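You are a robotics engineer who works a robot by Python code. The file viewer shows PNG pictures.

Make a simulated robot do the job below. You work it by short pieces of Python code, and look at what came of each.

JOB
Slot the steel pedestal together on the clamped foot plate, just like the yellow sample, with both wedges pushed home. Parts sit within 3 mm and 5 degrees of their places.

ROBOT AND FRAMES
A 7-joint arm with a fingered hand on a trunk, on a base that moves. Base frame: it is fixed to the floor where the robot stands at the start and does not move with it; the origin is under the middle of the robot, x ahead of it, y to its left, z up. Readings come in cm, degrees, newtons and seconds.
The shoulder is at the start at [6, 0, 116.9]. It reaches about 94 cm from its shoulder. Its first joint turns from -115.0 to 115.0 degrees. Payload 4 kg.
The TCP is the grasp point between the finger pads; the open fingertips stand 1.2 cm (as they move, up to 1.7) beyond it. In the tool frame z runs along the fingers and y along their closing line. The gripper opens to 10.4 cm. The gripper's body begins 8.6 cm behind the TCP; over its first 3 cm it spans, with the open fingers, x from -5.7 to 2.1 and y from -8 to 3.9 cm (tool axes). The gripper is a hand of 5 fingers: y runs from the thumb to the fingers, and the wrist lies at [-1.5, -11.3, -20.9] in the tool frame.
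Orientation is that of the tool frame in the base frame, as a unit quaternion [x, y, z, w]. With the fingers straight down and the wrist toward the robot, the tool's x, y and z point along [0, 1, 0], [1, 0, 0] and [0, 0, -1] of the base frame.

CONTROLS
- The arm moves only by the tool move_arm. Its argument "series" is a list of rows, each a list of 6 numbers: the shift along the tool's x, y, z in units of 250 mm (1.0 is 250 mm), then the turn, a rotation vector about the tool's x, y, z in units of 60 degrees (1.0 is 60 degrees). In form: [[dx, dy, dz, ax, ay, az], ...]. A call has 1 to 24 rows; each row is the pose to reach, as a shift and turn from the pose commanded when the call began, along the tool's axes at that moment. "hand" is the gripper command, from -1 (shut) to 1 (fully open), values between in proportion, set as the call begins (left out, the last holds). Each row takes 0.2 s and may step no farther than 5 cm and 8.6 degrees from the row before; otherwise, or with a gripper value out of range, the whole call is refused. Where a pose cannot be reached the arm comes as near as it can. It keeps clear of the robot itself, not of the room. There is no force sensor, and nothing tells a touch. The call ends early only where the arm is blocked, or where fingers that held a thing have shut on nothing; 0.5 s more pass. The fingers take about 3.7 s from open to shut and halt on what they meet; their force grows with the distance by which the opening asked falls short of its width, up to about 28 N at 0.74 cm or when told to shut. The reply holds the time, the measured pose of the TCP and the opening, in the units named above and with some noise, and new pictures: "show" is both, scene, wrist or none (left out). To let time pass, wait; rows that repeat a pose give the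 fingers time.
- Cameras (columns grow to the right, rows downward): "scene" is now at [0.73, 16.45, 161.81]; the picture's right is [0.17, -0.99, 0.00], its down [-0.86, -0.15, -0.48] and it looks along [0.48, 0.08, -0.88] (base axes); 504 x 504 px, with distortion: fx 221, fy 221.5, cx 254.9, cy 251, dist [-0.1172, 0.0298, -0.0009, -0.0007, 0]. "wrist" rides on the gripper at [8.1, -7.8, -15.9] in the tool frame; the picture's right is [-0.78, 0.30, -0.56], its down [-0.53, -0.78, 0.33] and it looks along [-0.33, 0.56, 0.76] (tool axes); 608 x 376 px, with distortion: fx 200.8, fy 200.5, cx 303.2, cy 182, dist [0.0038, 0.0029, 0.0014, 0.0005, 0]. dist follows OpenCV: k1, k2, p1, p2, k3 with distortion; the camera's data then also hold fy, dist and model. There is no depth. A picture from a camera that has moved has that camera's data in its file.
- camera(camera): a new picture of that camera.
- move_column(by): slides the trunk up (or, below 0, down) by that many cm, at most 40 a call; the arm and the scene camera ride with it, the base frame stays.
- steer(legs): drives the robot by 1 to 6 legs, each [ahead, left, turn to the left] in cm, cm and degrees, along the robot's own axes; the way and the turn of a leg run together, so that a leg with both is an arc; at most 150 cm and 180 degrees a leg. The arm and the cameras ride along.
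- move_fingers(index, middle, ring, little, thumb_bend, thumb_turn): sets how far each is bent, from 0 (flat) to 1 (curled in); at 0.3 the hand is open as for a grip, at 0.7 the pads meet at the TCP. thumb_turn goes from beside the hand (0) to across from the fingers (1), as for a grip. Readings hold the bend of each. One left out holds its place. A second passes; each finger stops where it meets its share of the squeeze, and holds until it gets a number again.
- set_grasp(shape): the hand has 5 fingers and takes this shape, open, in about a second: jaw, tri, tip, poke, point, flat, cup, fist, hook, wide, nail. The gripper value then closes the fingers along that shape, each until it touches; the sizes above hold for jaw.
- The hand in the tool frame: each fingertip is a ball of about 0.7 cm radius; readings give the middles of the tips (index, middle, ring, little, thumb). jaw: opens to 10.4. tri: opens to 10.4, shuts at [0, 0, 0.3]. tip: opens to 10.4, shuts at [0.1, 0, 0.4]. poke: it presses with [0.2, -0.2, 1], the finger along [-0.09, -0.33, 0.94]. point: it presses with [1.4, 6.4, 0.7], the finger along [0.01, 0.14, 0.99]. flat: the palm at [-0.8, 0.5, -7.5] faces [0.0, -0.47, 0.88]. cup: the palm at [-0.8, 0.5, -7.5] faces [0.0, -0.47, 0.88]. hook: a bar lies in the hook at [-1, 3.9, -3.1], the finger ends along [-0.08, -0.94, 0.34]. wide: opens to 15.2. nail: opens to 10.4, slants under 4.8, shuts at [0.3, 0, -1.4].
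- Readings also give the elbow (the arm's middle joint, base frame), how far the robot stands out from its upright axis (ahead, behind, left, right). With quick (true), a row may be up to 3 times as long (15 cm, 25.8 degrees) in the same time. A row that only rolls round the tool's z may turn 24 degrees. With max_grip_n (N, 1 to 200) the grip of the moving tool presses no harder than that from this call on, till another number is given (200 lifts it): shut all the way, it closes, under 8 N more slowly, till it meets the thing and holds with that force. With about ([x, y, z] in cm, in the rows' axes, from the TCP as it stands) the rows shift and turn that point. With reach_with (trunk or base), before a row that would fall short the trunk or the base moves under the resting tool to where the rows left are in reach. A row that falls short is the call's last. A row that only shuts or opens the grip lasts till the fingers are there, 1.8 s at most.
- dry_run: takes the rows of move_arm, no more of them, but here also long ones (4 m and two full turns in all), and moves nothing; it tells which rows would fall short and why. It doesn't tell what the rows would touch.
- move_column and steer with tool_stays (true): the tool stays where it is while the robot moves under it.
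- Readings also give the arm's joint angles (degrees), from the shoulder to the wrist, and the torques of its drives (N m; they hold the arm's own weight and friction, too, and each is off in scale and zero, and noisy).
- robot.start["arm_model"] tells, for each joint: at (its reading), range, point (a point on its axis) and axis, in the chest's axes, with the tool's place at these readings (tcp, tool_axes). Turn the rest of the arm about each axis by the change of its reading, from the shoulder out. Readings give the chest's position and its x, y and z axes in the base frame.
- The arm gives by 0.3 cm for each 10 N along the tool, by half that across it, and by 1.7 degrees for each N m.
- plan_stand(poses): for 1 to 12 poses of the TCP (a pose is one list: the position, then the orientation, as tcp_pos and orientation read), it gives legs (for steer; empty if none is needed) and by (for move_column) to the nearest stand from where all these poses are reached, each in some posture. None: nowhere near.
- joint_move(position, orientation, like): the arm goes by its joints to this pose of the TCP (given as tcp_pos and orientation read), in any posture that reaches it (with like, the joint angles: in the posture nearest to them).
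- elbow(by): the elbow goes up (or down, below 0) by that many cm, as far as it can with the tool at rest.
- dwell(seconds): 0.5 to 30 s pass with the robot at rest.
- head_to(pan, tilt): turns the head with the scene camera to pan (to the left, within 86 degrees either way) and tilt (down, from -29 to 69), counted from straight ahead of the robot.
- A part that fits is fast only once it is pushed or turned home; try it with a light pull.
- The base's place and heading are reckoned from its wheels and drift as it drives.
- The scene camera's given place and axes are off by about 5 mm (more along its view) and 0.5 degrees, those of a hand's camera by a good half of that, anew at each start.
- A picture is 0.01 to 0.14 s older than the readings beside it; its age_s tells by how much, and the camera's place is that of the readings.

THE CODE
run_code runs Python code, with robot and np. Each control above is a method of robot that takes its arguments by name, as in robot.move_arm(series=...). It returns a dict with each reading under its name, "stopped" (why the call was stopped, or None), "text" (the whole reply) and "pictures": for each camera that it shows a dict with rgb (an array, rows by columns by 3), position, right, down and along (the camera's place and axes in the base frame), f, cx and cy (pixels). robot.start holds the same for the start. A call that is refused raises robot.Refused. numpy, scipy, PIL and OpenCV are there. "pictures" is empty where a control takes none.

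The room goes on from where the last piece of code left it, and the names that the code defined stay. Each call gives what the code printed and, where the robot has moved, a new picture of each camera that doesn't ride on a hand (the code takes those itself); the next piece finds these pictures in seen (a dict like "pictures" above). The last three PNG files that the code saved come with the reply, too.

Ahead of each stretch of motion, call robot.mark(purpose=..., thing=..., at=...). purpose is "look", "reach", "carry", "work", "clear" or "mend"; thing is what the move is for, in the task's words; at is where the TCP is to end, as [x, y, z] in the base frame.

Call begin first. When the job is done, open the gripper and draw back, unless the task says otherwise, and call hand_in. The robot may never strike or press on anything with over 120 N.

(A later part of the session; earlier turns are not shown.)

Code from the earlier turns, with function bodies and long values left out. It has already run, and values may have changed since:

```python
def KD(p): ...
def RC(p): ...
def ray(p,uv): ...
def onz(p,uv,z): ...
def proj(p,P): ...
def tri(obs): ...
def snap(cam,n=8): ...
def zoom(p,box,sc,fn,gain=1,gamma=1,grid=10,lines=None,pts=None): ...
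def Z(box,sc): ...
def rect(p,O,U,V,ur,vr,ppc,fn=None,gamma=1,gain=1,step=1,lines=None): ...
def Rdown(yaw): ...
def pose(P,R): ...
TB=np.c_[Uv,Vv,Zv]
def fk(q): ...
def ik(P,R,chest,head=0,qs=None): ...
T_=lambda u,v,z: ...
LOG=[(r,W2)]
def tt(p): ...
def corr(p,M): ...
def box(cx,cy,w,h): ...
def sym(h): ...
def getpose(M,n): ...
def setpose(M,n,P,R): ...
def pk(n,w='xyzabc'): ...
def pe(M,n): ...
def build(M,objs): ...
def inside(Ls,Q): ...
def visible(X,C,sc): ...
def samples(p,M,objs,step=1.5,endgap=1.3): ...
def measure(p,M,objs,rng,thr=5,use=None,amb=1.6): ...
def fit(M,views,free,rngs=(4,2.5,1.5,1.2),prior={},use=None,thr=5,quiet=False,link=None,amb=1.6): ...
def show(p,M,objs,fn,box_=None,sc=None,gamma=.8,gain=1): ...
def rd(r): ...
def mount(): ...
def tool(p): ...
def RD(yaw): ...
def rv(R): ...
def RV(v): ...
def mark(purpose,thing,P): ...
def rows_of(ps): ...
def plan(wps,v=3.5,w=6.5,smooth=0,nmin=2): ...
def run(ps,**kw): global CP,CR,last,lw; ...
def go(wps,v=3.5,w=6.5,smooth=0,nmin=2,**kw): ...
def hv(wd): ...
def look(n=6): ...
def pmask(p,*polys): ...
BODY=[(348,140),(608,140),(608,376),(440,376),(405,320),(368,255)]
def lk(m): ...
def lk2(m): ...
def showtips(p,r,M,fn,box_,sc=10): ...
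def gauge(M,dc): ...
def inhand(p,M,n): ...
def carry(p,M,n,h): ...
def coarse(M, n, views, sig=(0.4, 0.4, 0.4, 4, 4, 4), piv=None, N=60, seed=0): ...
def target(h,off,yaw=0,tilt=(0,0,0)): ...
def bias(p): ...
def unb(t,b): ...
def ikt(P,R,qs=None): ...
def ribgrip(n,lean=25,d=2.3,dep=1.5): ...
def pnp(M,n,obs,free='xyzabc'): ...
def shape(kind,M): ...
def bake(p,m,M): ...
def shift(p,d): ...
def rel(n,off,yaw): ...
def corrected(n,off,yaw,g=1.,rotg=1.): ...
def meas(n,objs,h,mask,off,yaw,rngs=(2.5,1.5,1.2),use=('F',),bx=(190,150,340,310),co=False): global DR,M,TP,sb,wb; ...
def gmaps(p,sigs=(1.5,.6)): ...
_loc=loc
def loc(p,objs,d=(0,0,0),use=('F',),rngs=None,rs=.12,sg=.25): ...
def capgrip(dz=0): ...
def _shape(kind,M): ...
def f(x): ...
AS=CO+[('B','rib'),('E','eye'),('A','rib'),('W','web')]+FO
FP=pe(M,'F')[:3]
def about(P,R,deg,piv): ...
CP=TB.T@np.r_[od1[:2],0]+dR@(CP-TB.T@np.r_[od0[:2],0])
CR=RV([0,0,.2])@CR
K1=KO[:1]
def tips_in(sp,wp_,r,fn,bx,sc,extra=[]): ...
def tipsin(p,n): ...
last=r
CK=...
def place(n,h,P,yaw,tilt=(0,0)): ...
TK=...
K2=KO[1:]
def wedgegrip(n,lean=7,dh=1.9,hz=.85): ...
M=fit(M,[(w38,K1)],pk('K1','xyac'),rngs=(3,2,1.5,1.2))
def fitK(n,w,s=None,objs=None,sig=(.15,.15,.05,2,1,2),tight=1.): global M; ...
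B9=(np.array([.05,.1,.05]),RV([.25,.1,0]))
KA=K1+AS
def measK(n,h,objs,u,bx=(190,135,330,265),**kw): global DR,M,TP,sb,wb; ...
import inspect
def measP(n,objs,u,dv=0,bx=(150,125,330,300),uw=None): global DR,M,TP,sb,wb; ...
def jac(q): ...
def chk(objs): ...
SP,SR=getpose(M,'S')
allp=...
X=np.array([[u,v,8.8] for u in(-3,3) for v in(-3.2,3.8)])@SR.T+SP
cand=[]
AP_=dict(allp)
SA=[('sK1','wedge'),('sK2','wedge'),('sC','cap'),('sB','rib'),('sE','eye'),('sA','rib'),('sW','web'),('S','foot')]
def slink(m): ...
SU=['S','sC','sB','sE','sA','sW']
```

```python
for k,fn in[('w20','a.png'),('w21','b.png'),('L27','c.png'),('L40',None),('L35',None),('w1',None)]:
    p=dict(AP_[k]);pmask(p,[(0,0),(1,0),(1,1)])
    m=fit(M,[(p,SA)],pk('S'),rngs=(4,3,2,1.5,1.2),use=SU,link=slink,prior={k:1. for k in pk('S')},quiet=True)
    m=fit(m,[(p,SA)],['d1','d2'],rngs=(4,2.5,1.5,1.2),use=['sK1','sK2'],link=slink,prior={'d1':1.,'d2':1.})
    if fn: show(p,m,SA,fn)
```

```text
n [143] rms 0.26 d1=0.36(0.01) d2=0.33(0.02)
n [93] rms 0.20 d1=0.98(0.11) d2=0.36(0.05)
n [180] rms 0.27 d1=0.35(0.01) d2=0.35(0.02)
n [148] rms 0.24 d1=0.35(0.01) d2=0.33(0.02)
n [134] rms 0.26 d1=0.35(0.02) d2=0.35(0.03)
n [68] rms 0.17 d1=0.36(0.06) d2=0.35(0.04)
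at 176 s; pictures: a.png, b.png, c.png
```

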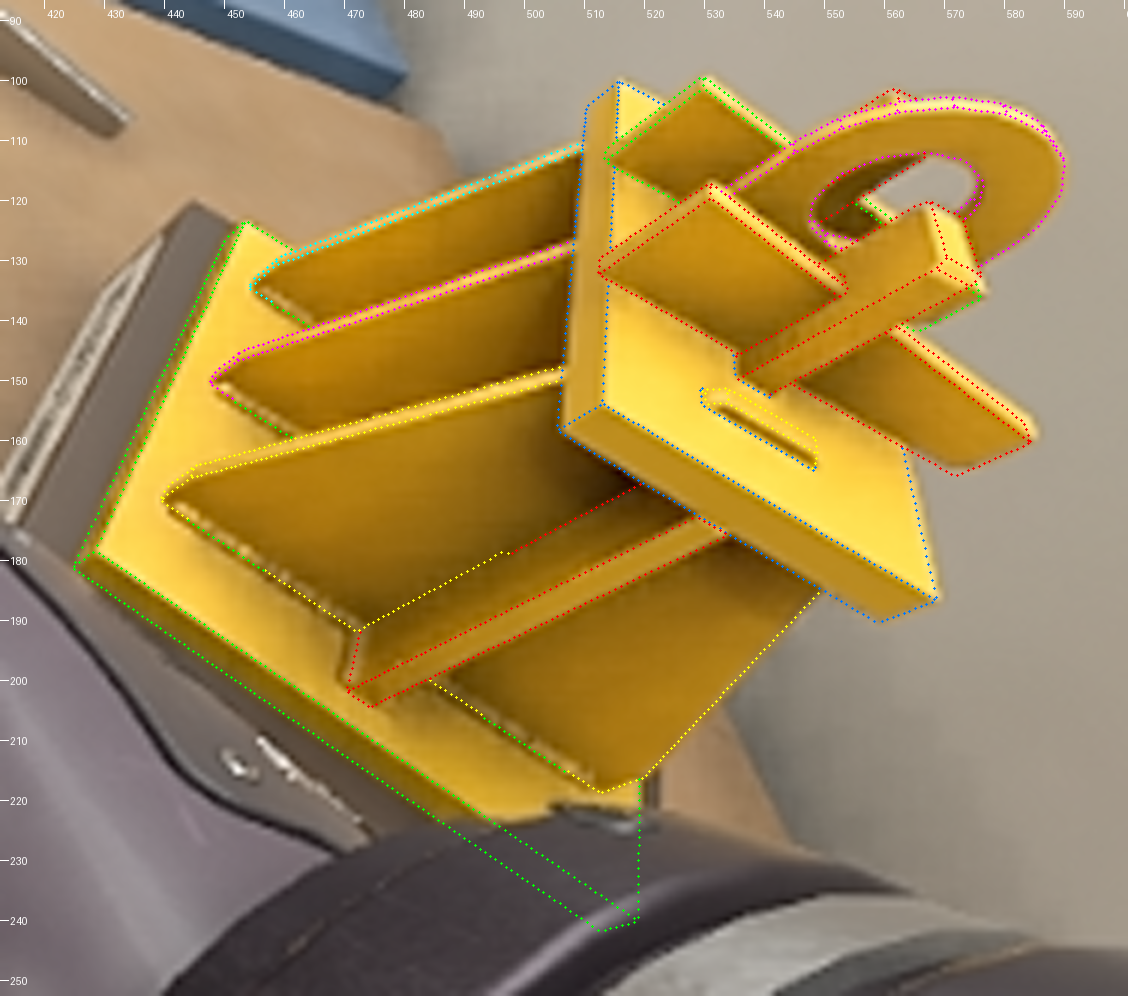

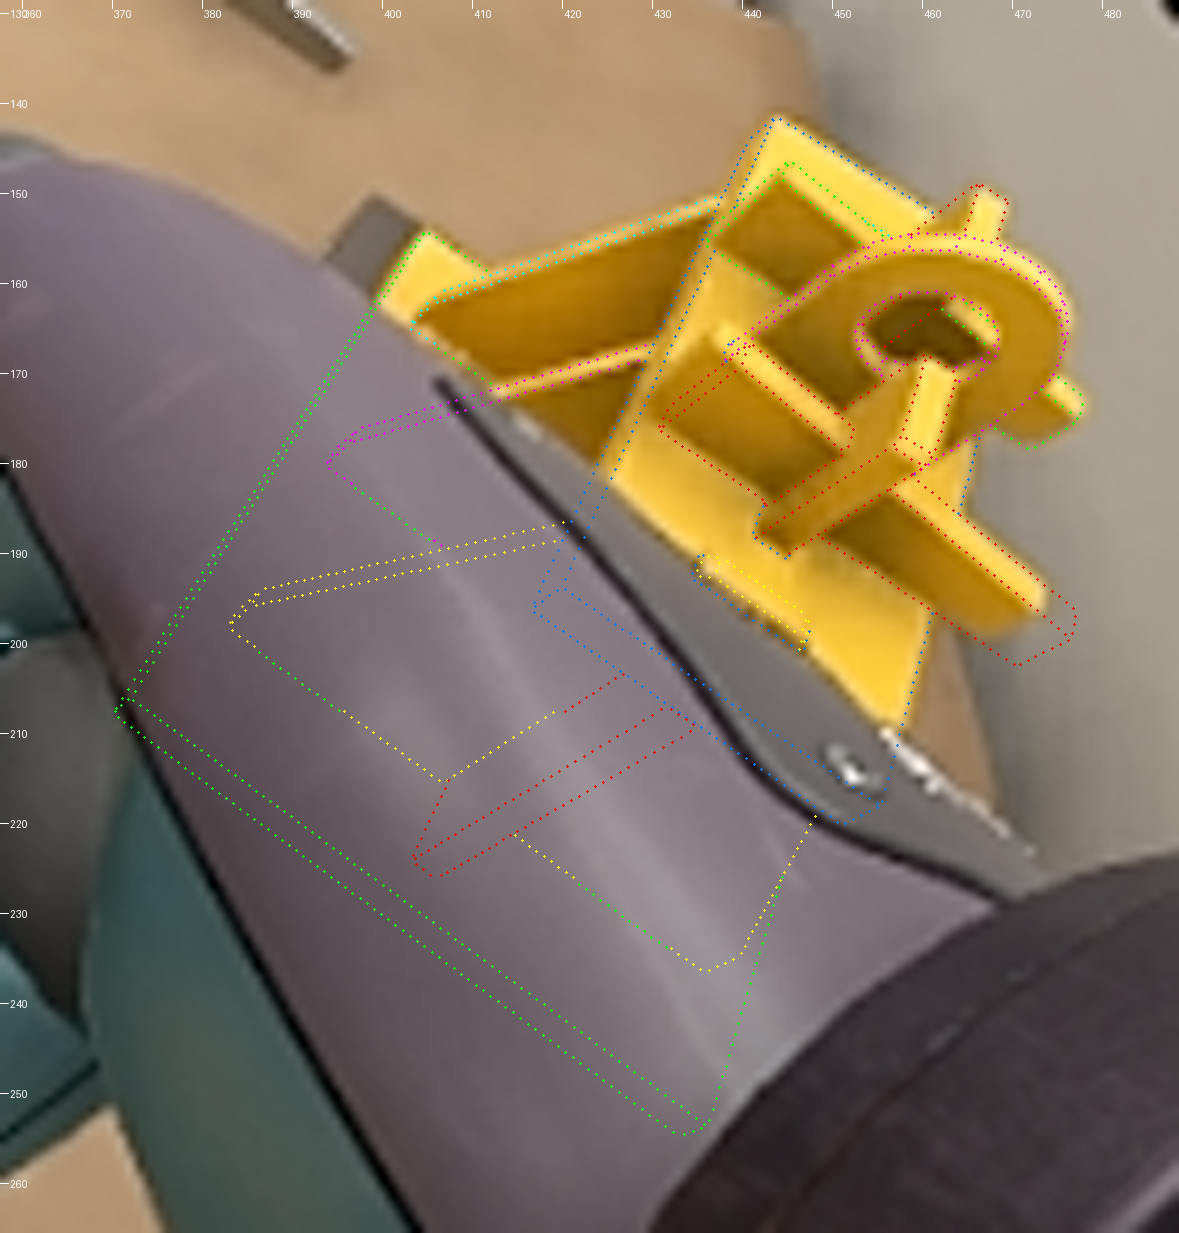

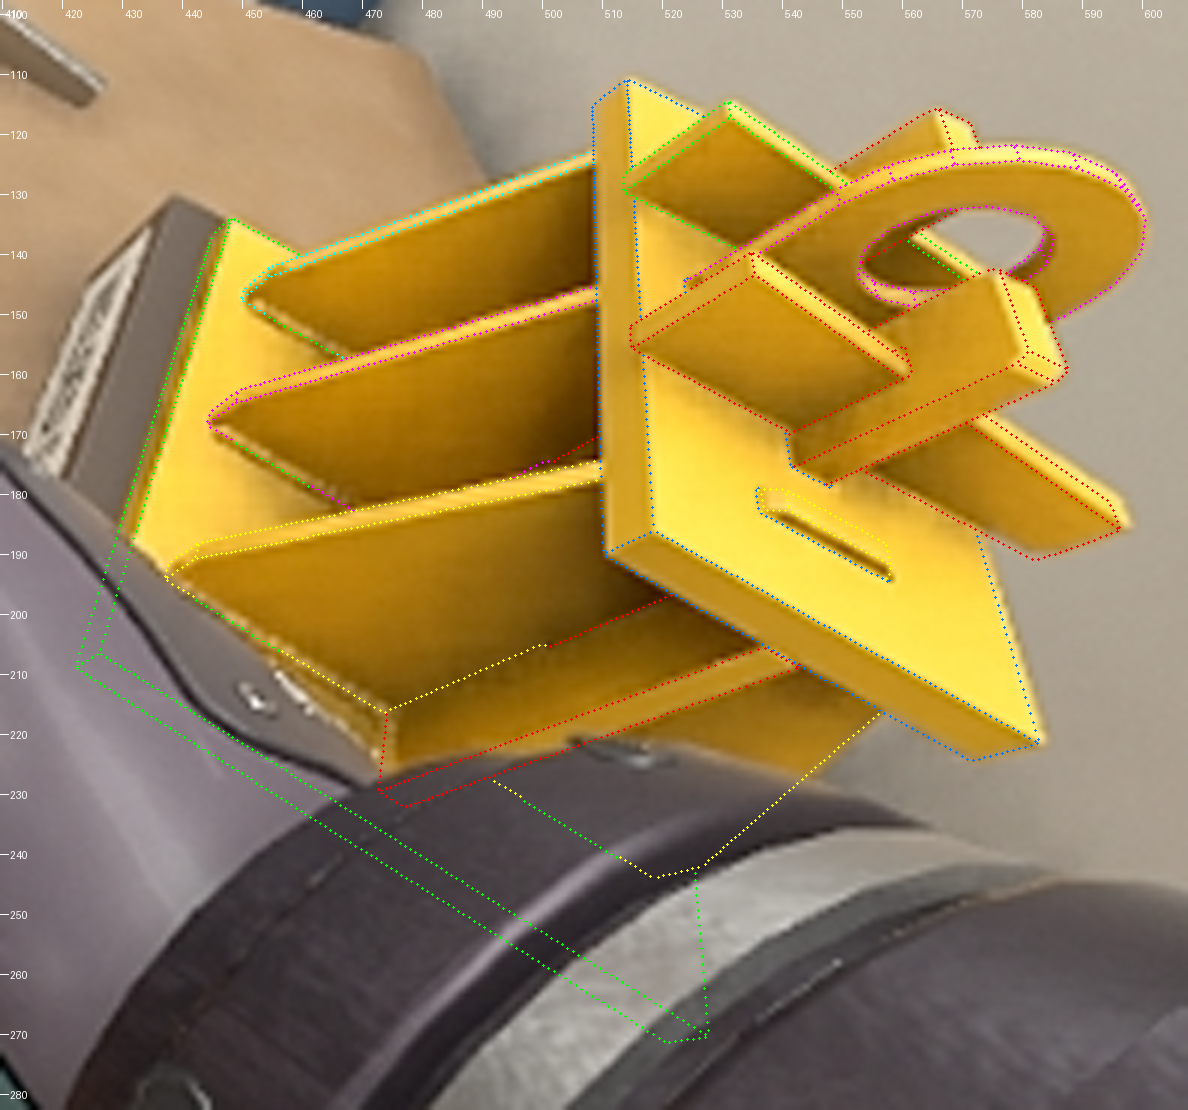

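```python
Pp=CP+[-.3,-2.,1.2];mark('clear','right wedge',Pp)
go([(CP+[0,-1.,0],CR),(Pp,CR)],v=1.2,smooth=.3)
measP('K1',KA,3,dv=-.1);chk(KA)
```

```text
t 177.3 cmd [20.47 38.51 96.11] err [ 0.02  0.23 -0.17] rot err [ 0.17 -0.1  -0.11] w 1.65
loc: cam shift [-0.18 -0.12  0.04] rot [ 0.23  0.2  -0.07]
coarse [-0.    0.12 -0.   -0.   -0.02 -0.18] [-83, -83, -83, -83, -83]
n [126] rms 0.12 K1.x=22.22(0.02) K1.y=45.18(0.02) K1.z=93.64(0.03) K1.a=-0.72(0.53) K1.b=0.01(0.46) K1.c=90.28(0.35)
tips in part frame [array([-5.51,  0.38,  2.06]), array([-7.3 ,  0.29,  1.93]), array([-6.56,  3.58,  1.85])]
rel K1 [ 0.01  0.9  -0.01 -0.01 -0.72  0.28]
DR [-0.18 -0.12  0.04] rot [ 0.23  0.2  -0.07] bias [-0.22  0.16 -0.19] raw [ 0.02  0.23 -0.17] tq [1.75, -5.71, 0.5, -7.55, -0.31, -0.08, -0.02] [0.63, 0.63, 0.95, 0.96, 0.64, 1.0]
loc: cam shift [ 0.05 -0.01  0.04] rot [0.01 0.09 0.05]
W [-0.02  0.08]; C [0.01 0.01]; E [0.06 0.01]; A [ 0.02 -0.02]; B [0.03 0.09];
at 177 s; pictures: scene, a.png
```

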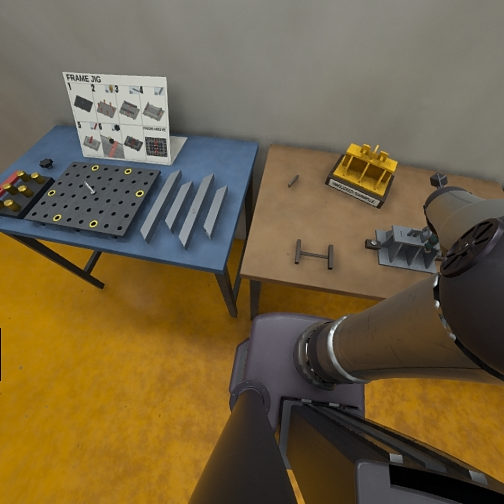

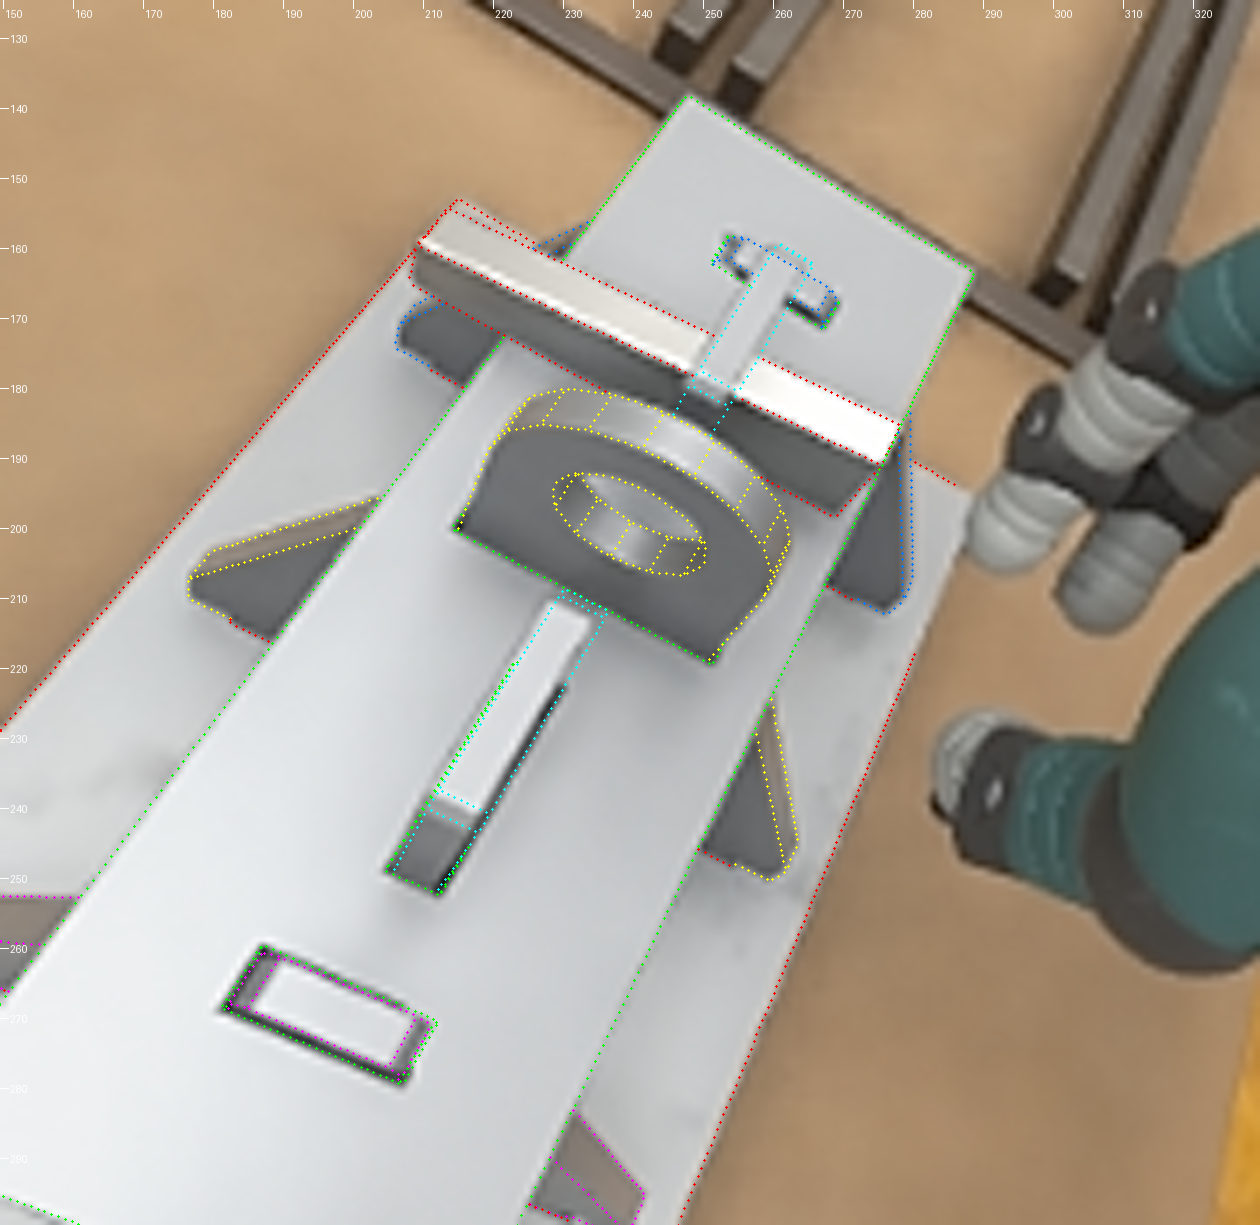

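```python
M['W.y']=FP[1]+.04
Pg,Rg=wedgegrip('K2',hz=.97);print(Pg,rv(Rg@RD(0).T),TB.T@last['elbow'])
wps=[(np.array([10.5,39,98.5]),CR),(Pg+[2.5,-2.5,9],Rg),(Pg+[0,0,4.5],Rg)]
ps=plan(wps,v=4,smooth=1.2);print(len(ps));print(np.array([p for p,_ in ps]))
r=robot.dry_run(series=rows_of(ps));print(r['text'])
```

```text
[-20.52  65.86  86.38] [   6.98    4.51 -114.11] [ -7.82   8.52 133.8 ]
16
[[ 19.23  38.57  96.41]
 [ 16.75  38.69  97.  ]
 [ 13.11  39.09  97.78]
 [  9.74  40.27  98.15]
 [  6.67  42.27  98.08]
 [  3.77  44.75  97.76]
 [  0.87  47.23  97.44]
 [ -2.04  49.71  97.13]
 [ -4.94  52.19  96.81]
 [ -7.84  54.67  96.49]
 [-10.74  57.15  96.17]
 [-13.65  59.62  95.86]
 [-16.37  61.99  95.15]
 [-18.74  64.12  93.66]
 [-19.96  65.3   91.88]
 [-20.52  65.86  90.88]]
every row is in reach
fingertips at the last pose, as now bent (base frame): [[32.2, 60.9, 90.7], [30.5, 60.3, 90.5], [27.5, 61.5, 96.2], [26.3, 61.1, 96.7], [30.1, 63.7, 90.7]]
at 177 s; pictures: scene
```

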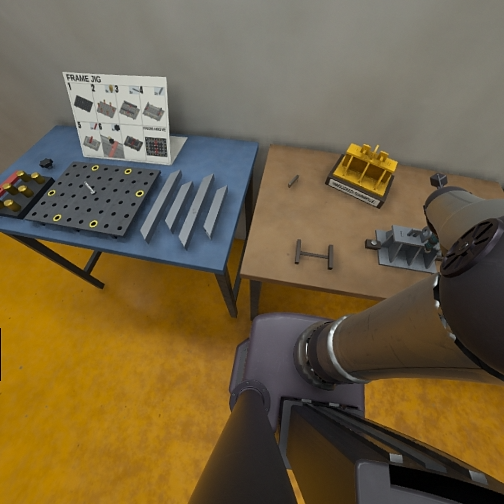

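```python
mark('reach','second wedge',Pg)
run(ps,hand=hv(2.8));print(last['joint angles'],TB.T@last['elbow'],last['fingertips'])
w40,s40=look();pmask(w40,BODY,TK);h=fitK('K2',w40);show(w40,M,K2,'a.png',(190,150,340,290));zoom(w40,(0,0,608,376),2,'b.png',grid=50)
```

```text
t 181.8 cmd [-20.52  65.86  90.88] err [-0.2   0.13  0.1 ] rot err [-0.03 -0.02  0.18] w 2.65
[-13.1, 57.5, 24.1, 45.3, -46.7, 107.3, 145.9] [-14.63  37.34 117.91] [[0.92, 2.16, 0.42], [-0.88, 2.1, 0.46], [-2.56, -0.74, -5.56], [-3.74, -0.77, -6.23], [0.02, -2.21, 0.3]]
coarse [ 0.13 -0.1   0.   -0.9  -0.7  -1.16] [-73, -73, -73, -73, -73]
n [106] rms 0.09 K2.x=-19.74(0.04) K2.y=67.16(0.03) K2.z=85.06(0.08) K2.a=0.43(1.14) K2.b=0.03(0.96) K2.c=64.81(0.47)
tips in part frame [array([-0.47, -1.71,  5.63]), array([-2.25, -1.68,  5.37]), array([-1.46,  2.64,  5.6 ])]
at 182 s; pictures: scene, a.png, b.png
```

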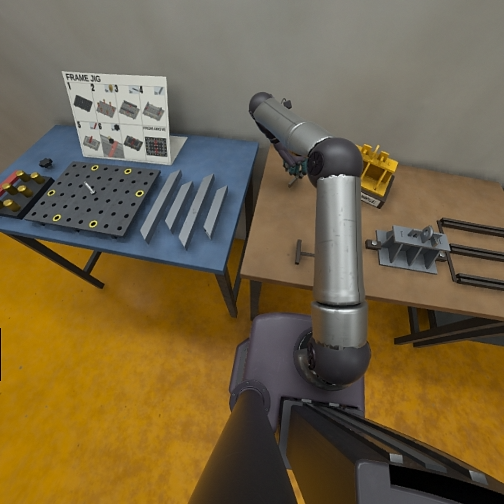

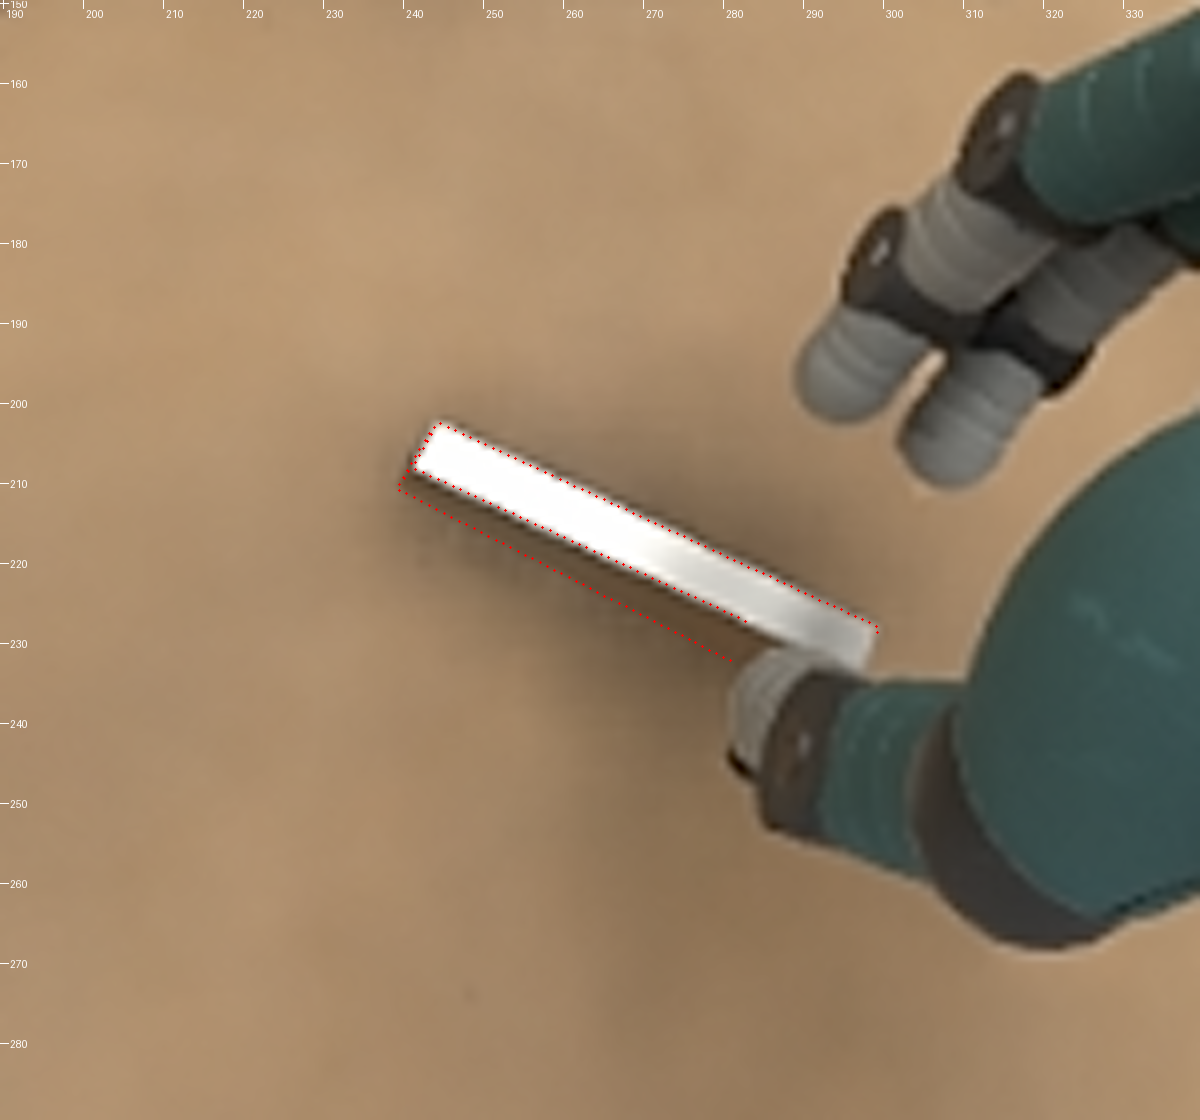

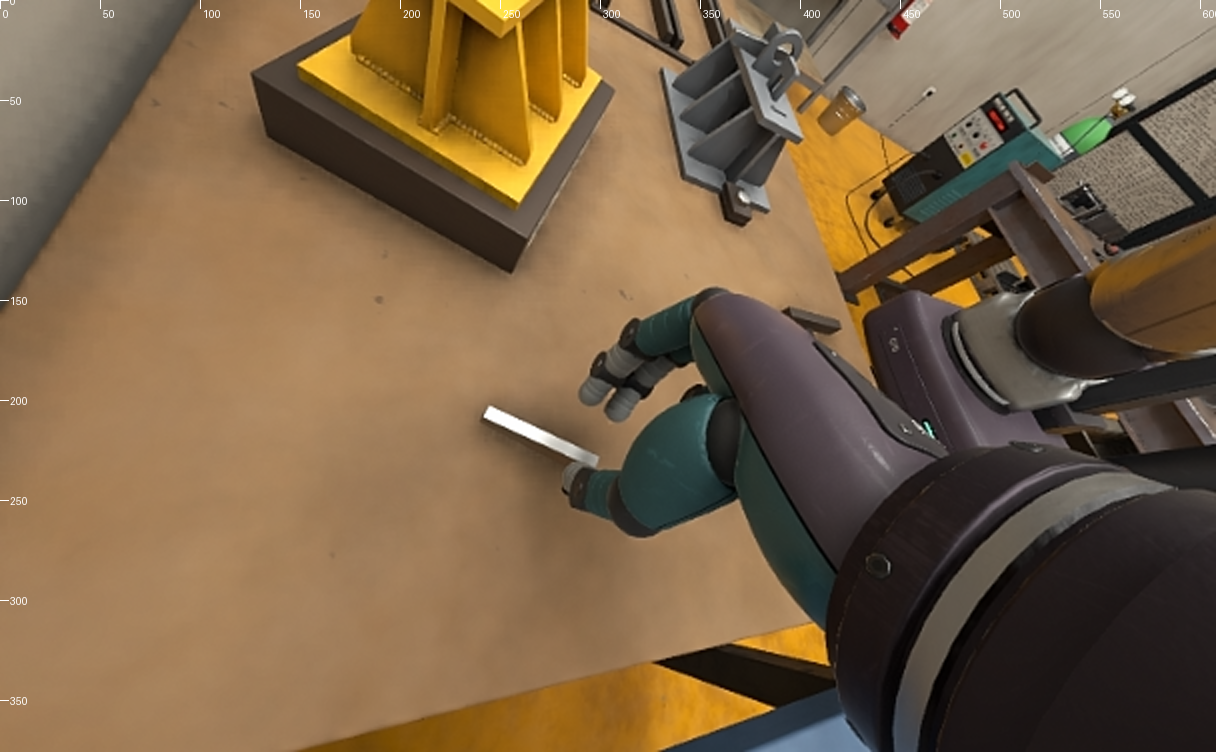

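```python
Pg,Rg=wedgegrip('K2',hz=.97);b=bias(w40);mark('reach','second wedge',Pg)
go([(Pg-b[0]*[1,1,.8],Rg)],v=1.6);print(last['joint angles'],last['joint torques'])
w41,s41=look();pmask(w41,BODY,TK);h=fitK('K2',w41);show(w41,M,K2,'a.png',(190,150,340,290))
```

```text
t 183.3 cmd [-20.15  65.5   86.31] err [-0.09  0.36  0.01] rot err [ 0.08 -0.13  0.02] w 2.65
[-12.4, 59.5, 23.2, 49.4, -45.4, 102.1, 150.0] [1.74, -22.6, 2.21, -5.88, -0.15, 0.61, 0.02]
coarse [ 0.09  0.11  0.01 -0.83 -0.42 -0.28] [-81, -81, -81, -81, -81]
n [136] rms 0.11 K2.x=-19.63(0.04) K2.y=67.25(0.03) K2.z=85.07(0.07) K2.a=-0.44(0.88) K2.b=0.11(0.93) K2.c=64.95(0.45)
tips in part frame [array([-0.56, -2.2 ,  0.91]), array([-2.34, -2.14,  0.64]), array([-1.46,  2.17,  0.97])]
at 183 s; pictures: scene, a.png
```

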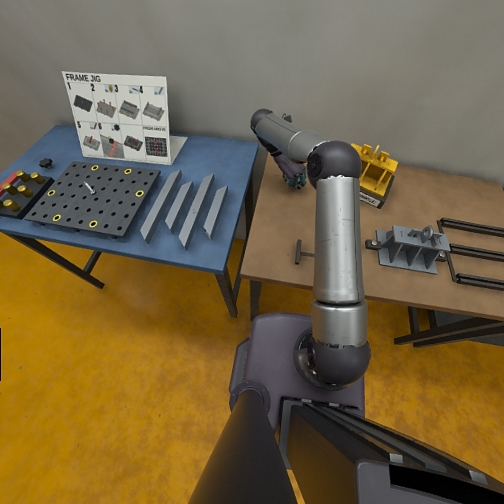

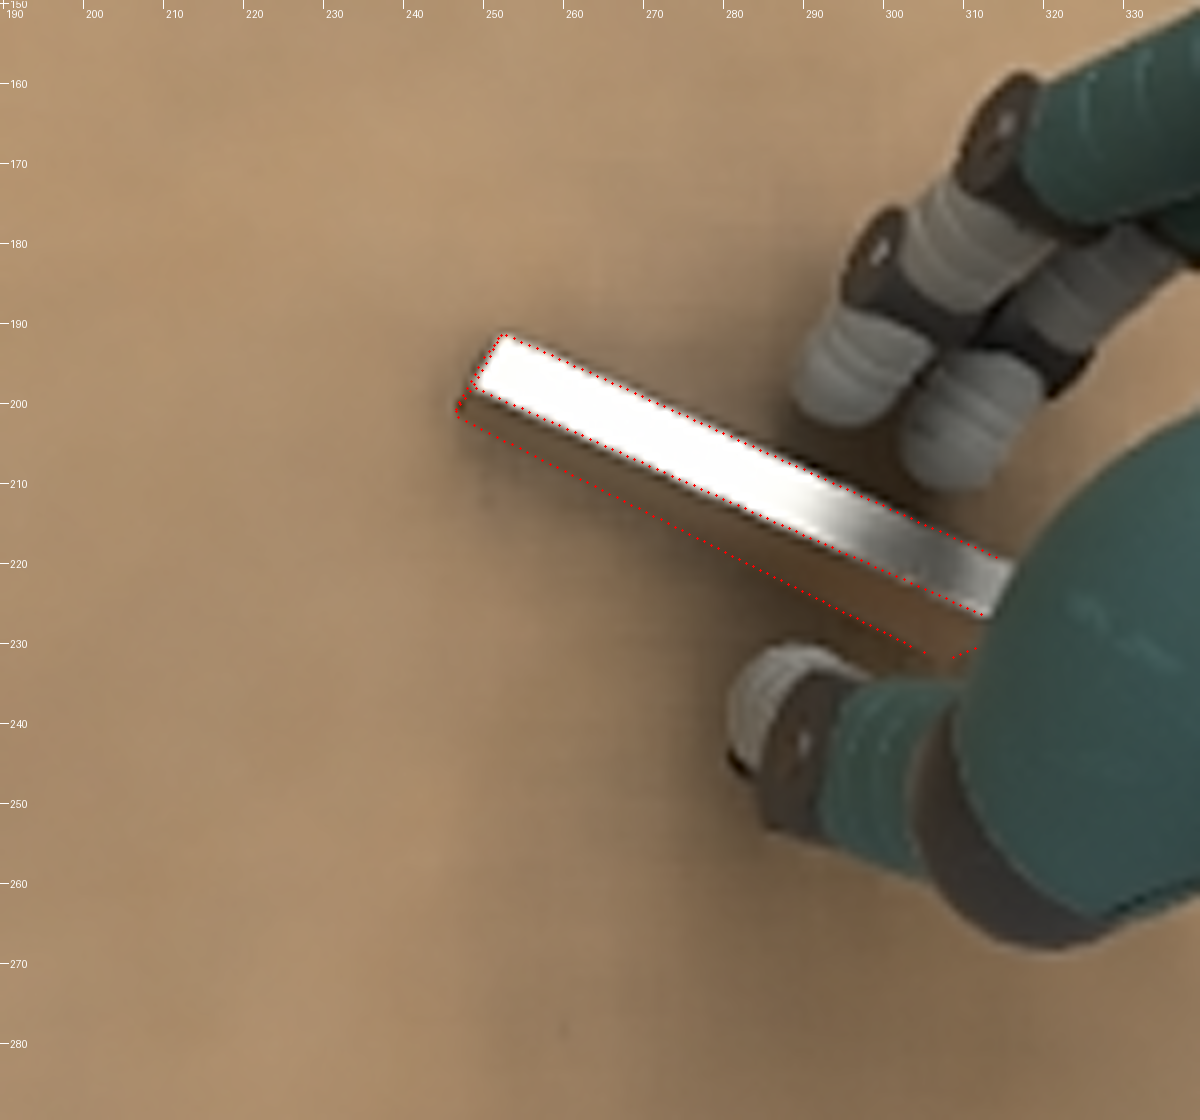

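```python
run([(CP,CR)],hand=-1,max_grip_n=14);print(last['bend'],last['fingertips'])
w42,s42=look();pmask(w42,BODY,CK);h=fitK('K2',w42);show(w42,M,K2,'a.png',(190,150,340,290))
if abs(M['K2.a'])<6 and .6<last['gripper_width']<1.1:
    mark('carry','second wedge',FP+[-3,-3.3,9.1])
    go([(CP+[0,0,1.2],CR)],v=.6);print(last['bend'],last['fingertips'])
    w43,s43=look();pmask(w43,BODY,CK);carry(w43,M,'K2',h);h2=fitK('K2',w43);show(w43,M,K2,'b.png',(190,150,340,290));print(h[0],h2[0],rv(h2[1]@h[1].T))
```

```text
t 185.1 cmd [-20.15  65.5   86.31] err [-0.11  0.35  0.01] rot err [ 0.1  -0.11 -0.02] w 0.0
[0.68, 0.7, 0.99, 1.0, 0.7, 1.0] [[0.95, 0.67, 0.53], [-0.88, 0.83, 0.51], [-2.55, -0.76, -6.08], [-3.56, -0.86, -6.74], [-0.04, -1.07, 0.29]]
coarse [-0.1   0.07 -0.   -0.61  0.26  3.67] [-62, -62, -62, -62, -62]
n [96] rms 0.13 K2.x=-19.85(0.04) K2.y=67.37(0.03) K2.z=85.09(0.08) K2.a=0.04(1.37) K2.b=-0.06(0.91) K2.c=69.15(0.47)
tips in part frame [array([-0.61, -0.89,  0.82]), array([-2.43, -0.91,  0.61]), array([-1.49,  0.92,  0.95])]
at 185 s; pictures: scene, a.png
```

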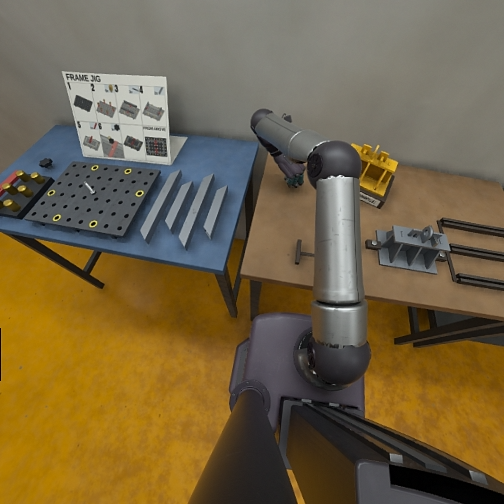

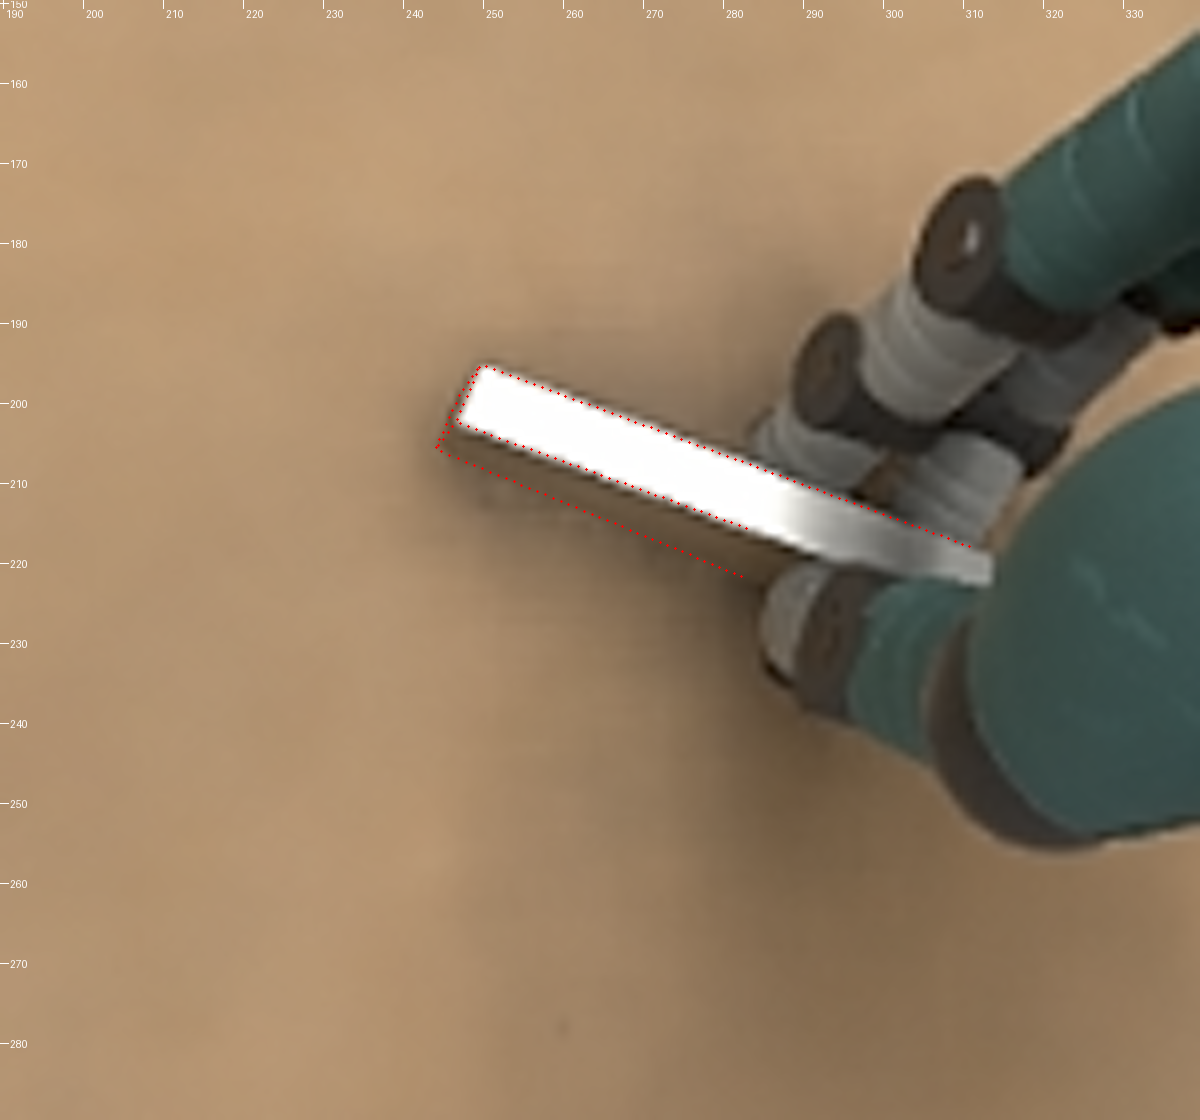

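```python
for l,_ in LOG[-22:]: print(l['time_s'],l['gripper_width'],l['bend'],[l['fingertips'][i] for i in (0,1,4)])
mark('carry','second wedge',FP+[-3,-3.3,9.1])
go([(CP+[0,0,1.],CR)],v=.5);print(last['bend'],last['fingertips'])
w43,s43=look();pmask(w43,BODY,CK);carry(w43,M,'K2',h);h2=fitK('K2',w43);show(w43,M,K2,'b.png',(190,150,340,290));print(h[0],h2[0],rv(h2[1]@h[1].T))
```

```text
147.1 0.57 [0.66, 0.67, 0.95, 0.96, 0.69, 1.0] [[0.33, 1.27, 0.38], [-1.11, 1.02, 0.49], [-0.16, -0.72, 0.25]]
149.0 0.41 [0.71, 0.69, 0.95, 0.96, 0.7, 1.0] [[0.23, 0.85, 0.07], [-1.05, 0.85, 0.46], [-0.09, -1.06, 0.48]]
151.2 2.76 [0.5, 0.59, 0.95, 0.96, 0.64, 1.0] [[0.22, 3.38, 0.25], [-0.96, 2.03, 0.52], [0.08, -1.59, 0.4]]
153.4 4.57 [0.52, 0.53, 0.95, 0.96, 0.52, 1.0] [[0.81, 2.99, 0.37], [-0.76, 2.99, 0.44], [0.05, -3.12, 0.31]]
154.2 2.19 [0.65, 0.65, 0.96, 0.97, 0.63, 1.0] [[0.81, 1.5, 0.31], [-0.84, 1.46, 0.23], [0.07, -1.31, 0.02]]
155.1 1.36 [0.69, 0.69, 1.0, 1.0, 0.66, 1.0] [[0.91, 1.1, 0.34], [-0.91, 1.11, 0.2], [0.11, -0.79, -0.04]]
156.2 1.15 [0.68, 0.69, 1.0, 1.0, 0.66, 1.0] [[0.91, 1.1, 0.34], [-0.87, 0.99, 0.31], [0.13, -0.78, 0.0]]
161.1 0.9 [0.68, 0.69, 1.0, 1.0, 0.67, 1.0] [[0.84, 1.07, 0.45], [-0.87, 0.99, 0.31], [0.13, -0.78, 0.0]]
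163.4 0.9 [0.68, 0.69, 1.0, 1.0, 0.67, 1.0] [[0.84, 1.07, 0.45], [-0.87, 0.99, 0.31], [0.13, -0.78, 0.0]]
164.7 0.9 [0.68, 0.69, 1.0, 1.0, 0.67, 1.0] [[0.78, 1.0, 0.38], [-0.87, 0.99, 0.31], [0.13, -0.78, 0.0]]
166.1 0.9 [0.68, 0.69, 1.0, 1.0, 0.67, 1.0] [[0.78, 1.0, 0.38], [-0.87, 0.99, 0.31], [0.13, -0.78, 0.0]]
167.8 0.93 [0.68, 0.69, 1.0, 1.0, 0.67, 1.0] [[0.78, 1.0, 0.38], [-0.87, 0.99, 0.31], [0.13, -0.78, 0.0]]
169.2 1.74 [0.63, 0.63, 0.96, 0.97, 0.63, 1.0] [[0.88, 1.53, 0.43], [-0.89, 1.63, 0.36], [-0.01, -1.5, 0.34]]
171.0 1.69 [0.63, 0.63, 0.95, 0.96, 0.64, 1.0] [[0.88, 1.53, 0.43], [-0.89, 1.63, 0.36], [-0.06, -1.64, 0.35]]
172.7 1.69 [0.63, 0.63, 0.95, 0.96, 0.64, 1.0] [[0.88, 1.53, 0.43], [-0.89, 1.63, 0.36], [-0.06, -1.64, 0.35]]
173.7 1.71 [0.63, 0.63, 0.95, 0.96, 0.64, 1.0] [[0.88, 1.53, 0.43], [-0.89, 1.63, 0.36], [-0.06, -1.64, 0.35]]
174.7 1.6 [0.62, 0.63, 0.95, 0.96, 0.64, 1.0] [[0.88, 1.66, 0.52], [-0.89, 1.63, 0.36], [-0.06, -1.64, 0.35]]
175.9 1.75 [0.64, 0.63, 0.95, 0.96, 0.64, 1.0] [[0.99, 1.46, 0.24], [-0.89, 1.63, 0.36], [-0.06, -1.64, 0.35]]
177.3 1.65 [0.63, 0.63, 0.95, 0.96, 0.64, 1.0] [[0.91, 1.59, 0.46], [-0.89, 1.63, 0.36], [-0.06, -1.64, 0.35]]
181.8 2.65 [0.59, 0.59, 0.95, 0.96, 0.6, 1.0] [[0.92, 2.16, 0.42], [-0.88, 2.1, 0.46], [0.02, -2.21, 0.3]]
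183.3 2.65 [0.59, 0.6, 0.95, 0.96, 0.6, 1.0] [[0.92, 2.16, 0.42], [-0.88, 2.1, 0.46], [0.02, -2.21, 0.3]]
185.1 0.0 [0.68, 0.7, 0.99, 1.0, 0.7, 1.0] [[0.95, 0.67, 0.53], [-0.88, 0.83, 0.51], [-0.04, -1.07, 0.29]]
t 186.1 cmd [-20.15  65.5   87.31] err [-0.05  0.38 -0.04] rot err [ 0.09 -0.1   0.04] w 0.0
[0.68, 0.69, 1.0, 1.0, 0.69, 1.0] [[0.95, 0.67, 0.53], [-0.88, 0.83, 0.51], [-2.49, -0.4, -6.5], [-3.75, -0.47, -7.03], [-0.04, -1.07, 0.29]]
coarse [ 0.01 -0.   -0.   -1.22 -0.09  1.57] [-64, -64, -64, -64, -64]
n [96] rms 0.09 K2.x=-19.85(0.05) K2.y=67.42(0.03) K2.z=86.04(0.08) K2.a=0.62(1.50) K2.b=-0.22(0.89) K2.c=71.31(0.45)
tips in part frame [array([-0.64, -0.92,  0.83]), array([-2.46, -0.88,  0.63]), array([-1.45,  0.92,  0.95])]
[ 1.38 -0.26  1.42] [ 1.37 -0.32  1.42] [ 0.84  0.11 -2.02]
at 186 s; pictures: scene, b.png
```

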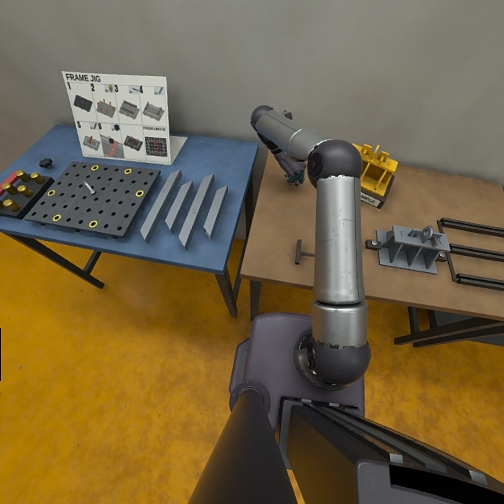

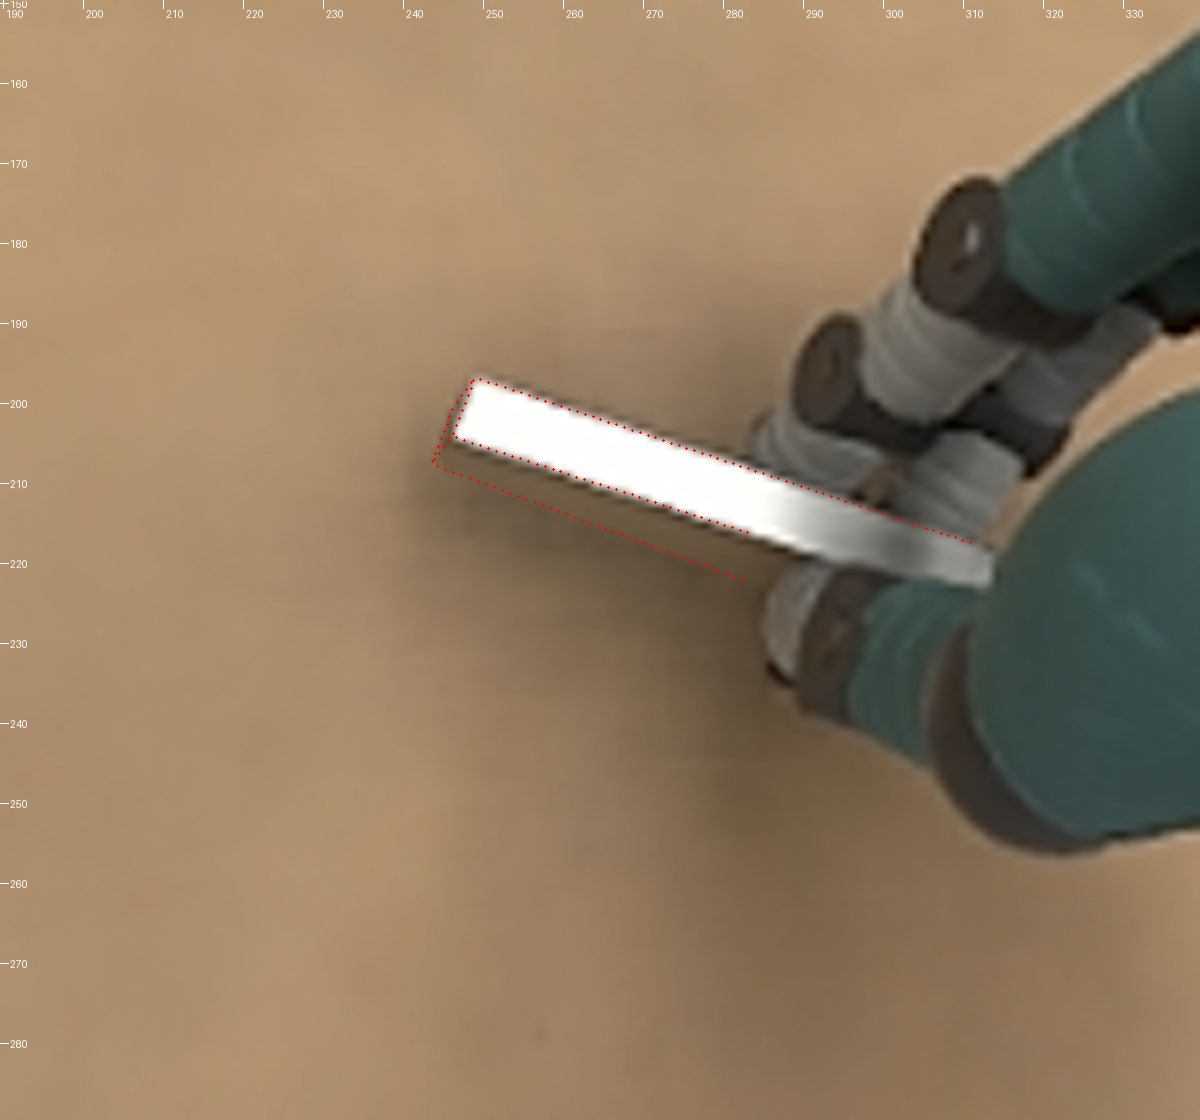

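```python
hK=h2;Pt,Rt=unb(target(hK,(-3,-7.3,9.4),90),B9);print(Pt,rv(Rt@RD(0).T))
wps=[(CP+[1,-1,6],CR),(np.array([8,37.5,97.8]),Rt),(Pt,Rt)]
ps=plan(wps,v=3.5,smooth=1.2);r=robot.dry_run(series=rows_of(ps));print(len(ps),r['text'][:100])
if 'every row' in r['text']:
    run(ps);print(last['joint angles'],TB.T@last['elbow'],last['fingertips'])
    KB=K2+K1+AS
    h3=measK('K2',hK,KB,-3,bx=(150,100,330,265),tight=.3);zoom(sb,(350,190,460,300),9,'b.png')
```

```text
[16.3  35.32 96.44] [  5.93   4.71 -96.32]
18 every row is in reach
fingertips at the last pose, as now bent (base frame): [[37.5, 14.8, 96.0], [3
t 190.9 cmd [16.3  35.32 96.44] err [ 0.08  0.18 -0.09] rot err [-0.04  0.03  0.04] w 0.0
[32.6, -6.0, 5.0, 124.6, -43.5, 50.1, 97.7] [ -9.14   5.66 133.57] [[0.83, 0.55, 0.47], [-0.91, 0.81, 0.35], [-2.47, -0.29, -6.54], [-3.75, -0.47, -7.03], [-0.06, -1.06, 0.34]]
loc: cam shift [-0.15 -0.07 -0.04] rot [ 0.35  0.27 -0.11]
rigid tip [-0.21 -3.72  1.34] [-0.2  -3.72  2.37]
coarse [-0.03 -0.04 -0.01 -0.31 -0.14 -0.25] [-79, -79, -79, -79, -79]
n [105] rms 0.11 K2.x=15.97(0.02) K2.y=37.07(0.02) K2.z=94.99(0.02) K2.a=0.20(0.52) K2.b=-0.07(0.30) K2.c=89.97(0.25)
tips in part frame [array([-0.73, -0.82,  0.88]), array([-2.49, -0.88,  0.79]), array([-1.44,  0.89,  0.89])]
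fitted tip [-0.24 -3.73  1.34] [-0.23 -3.73  2.37]
rel K2 [-0.24 -7.21  1.34  0.07  0.2  -0.03]
tq [1.07, -5.85, 0.94, -7.56, -0.62, -0.01, 0.05] bias [-0.16  0.2  -0.21]
at 191 s; pictures: scene, a.png, b.png
```

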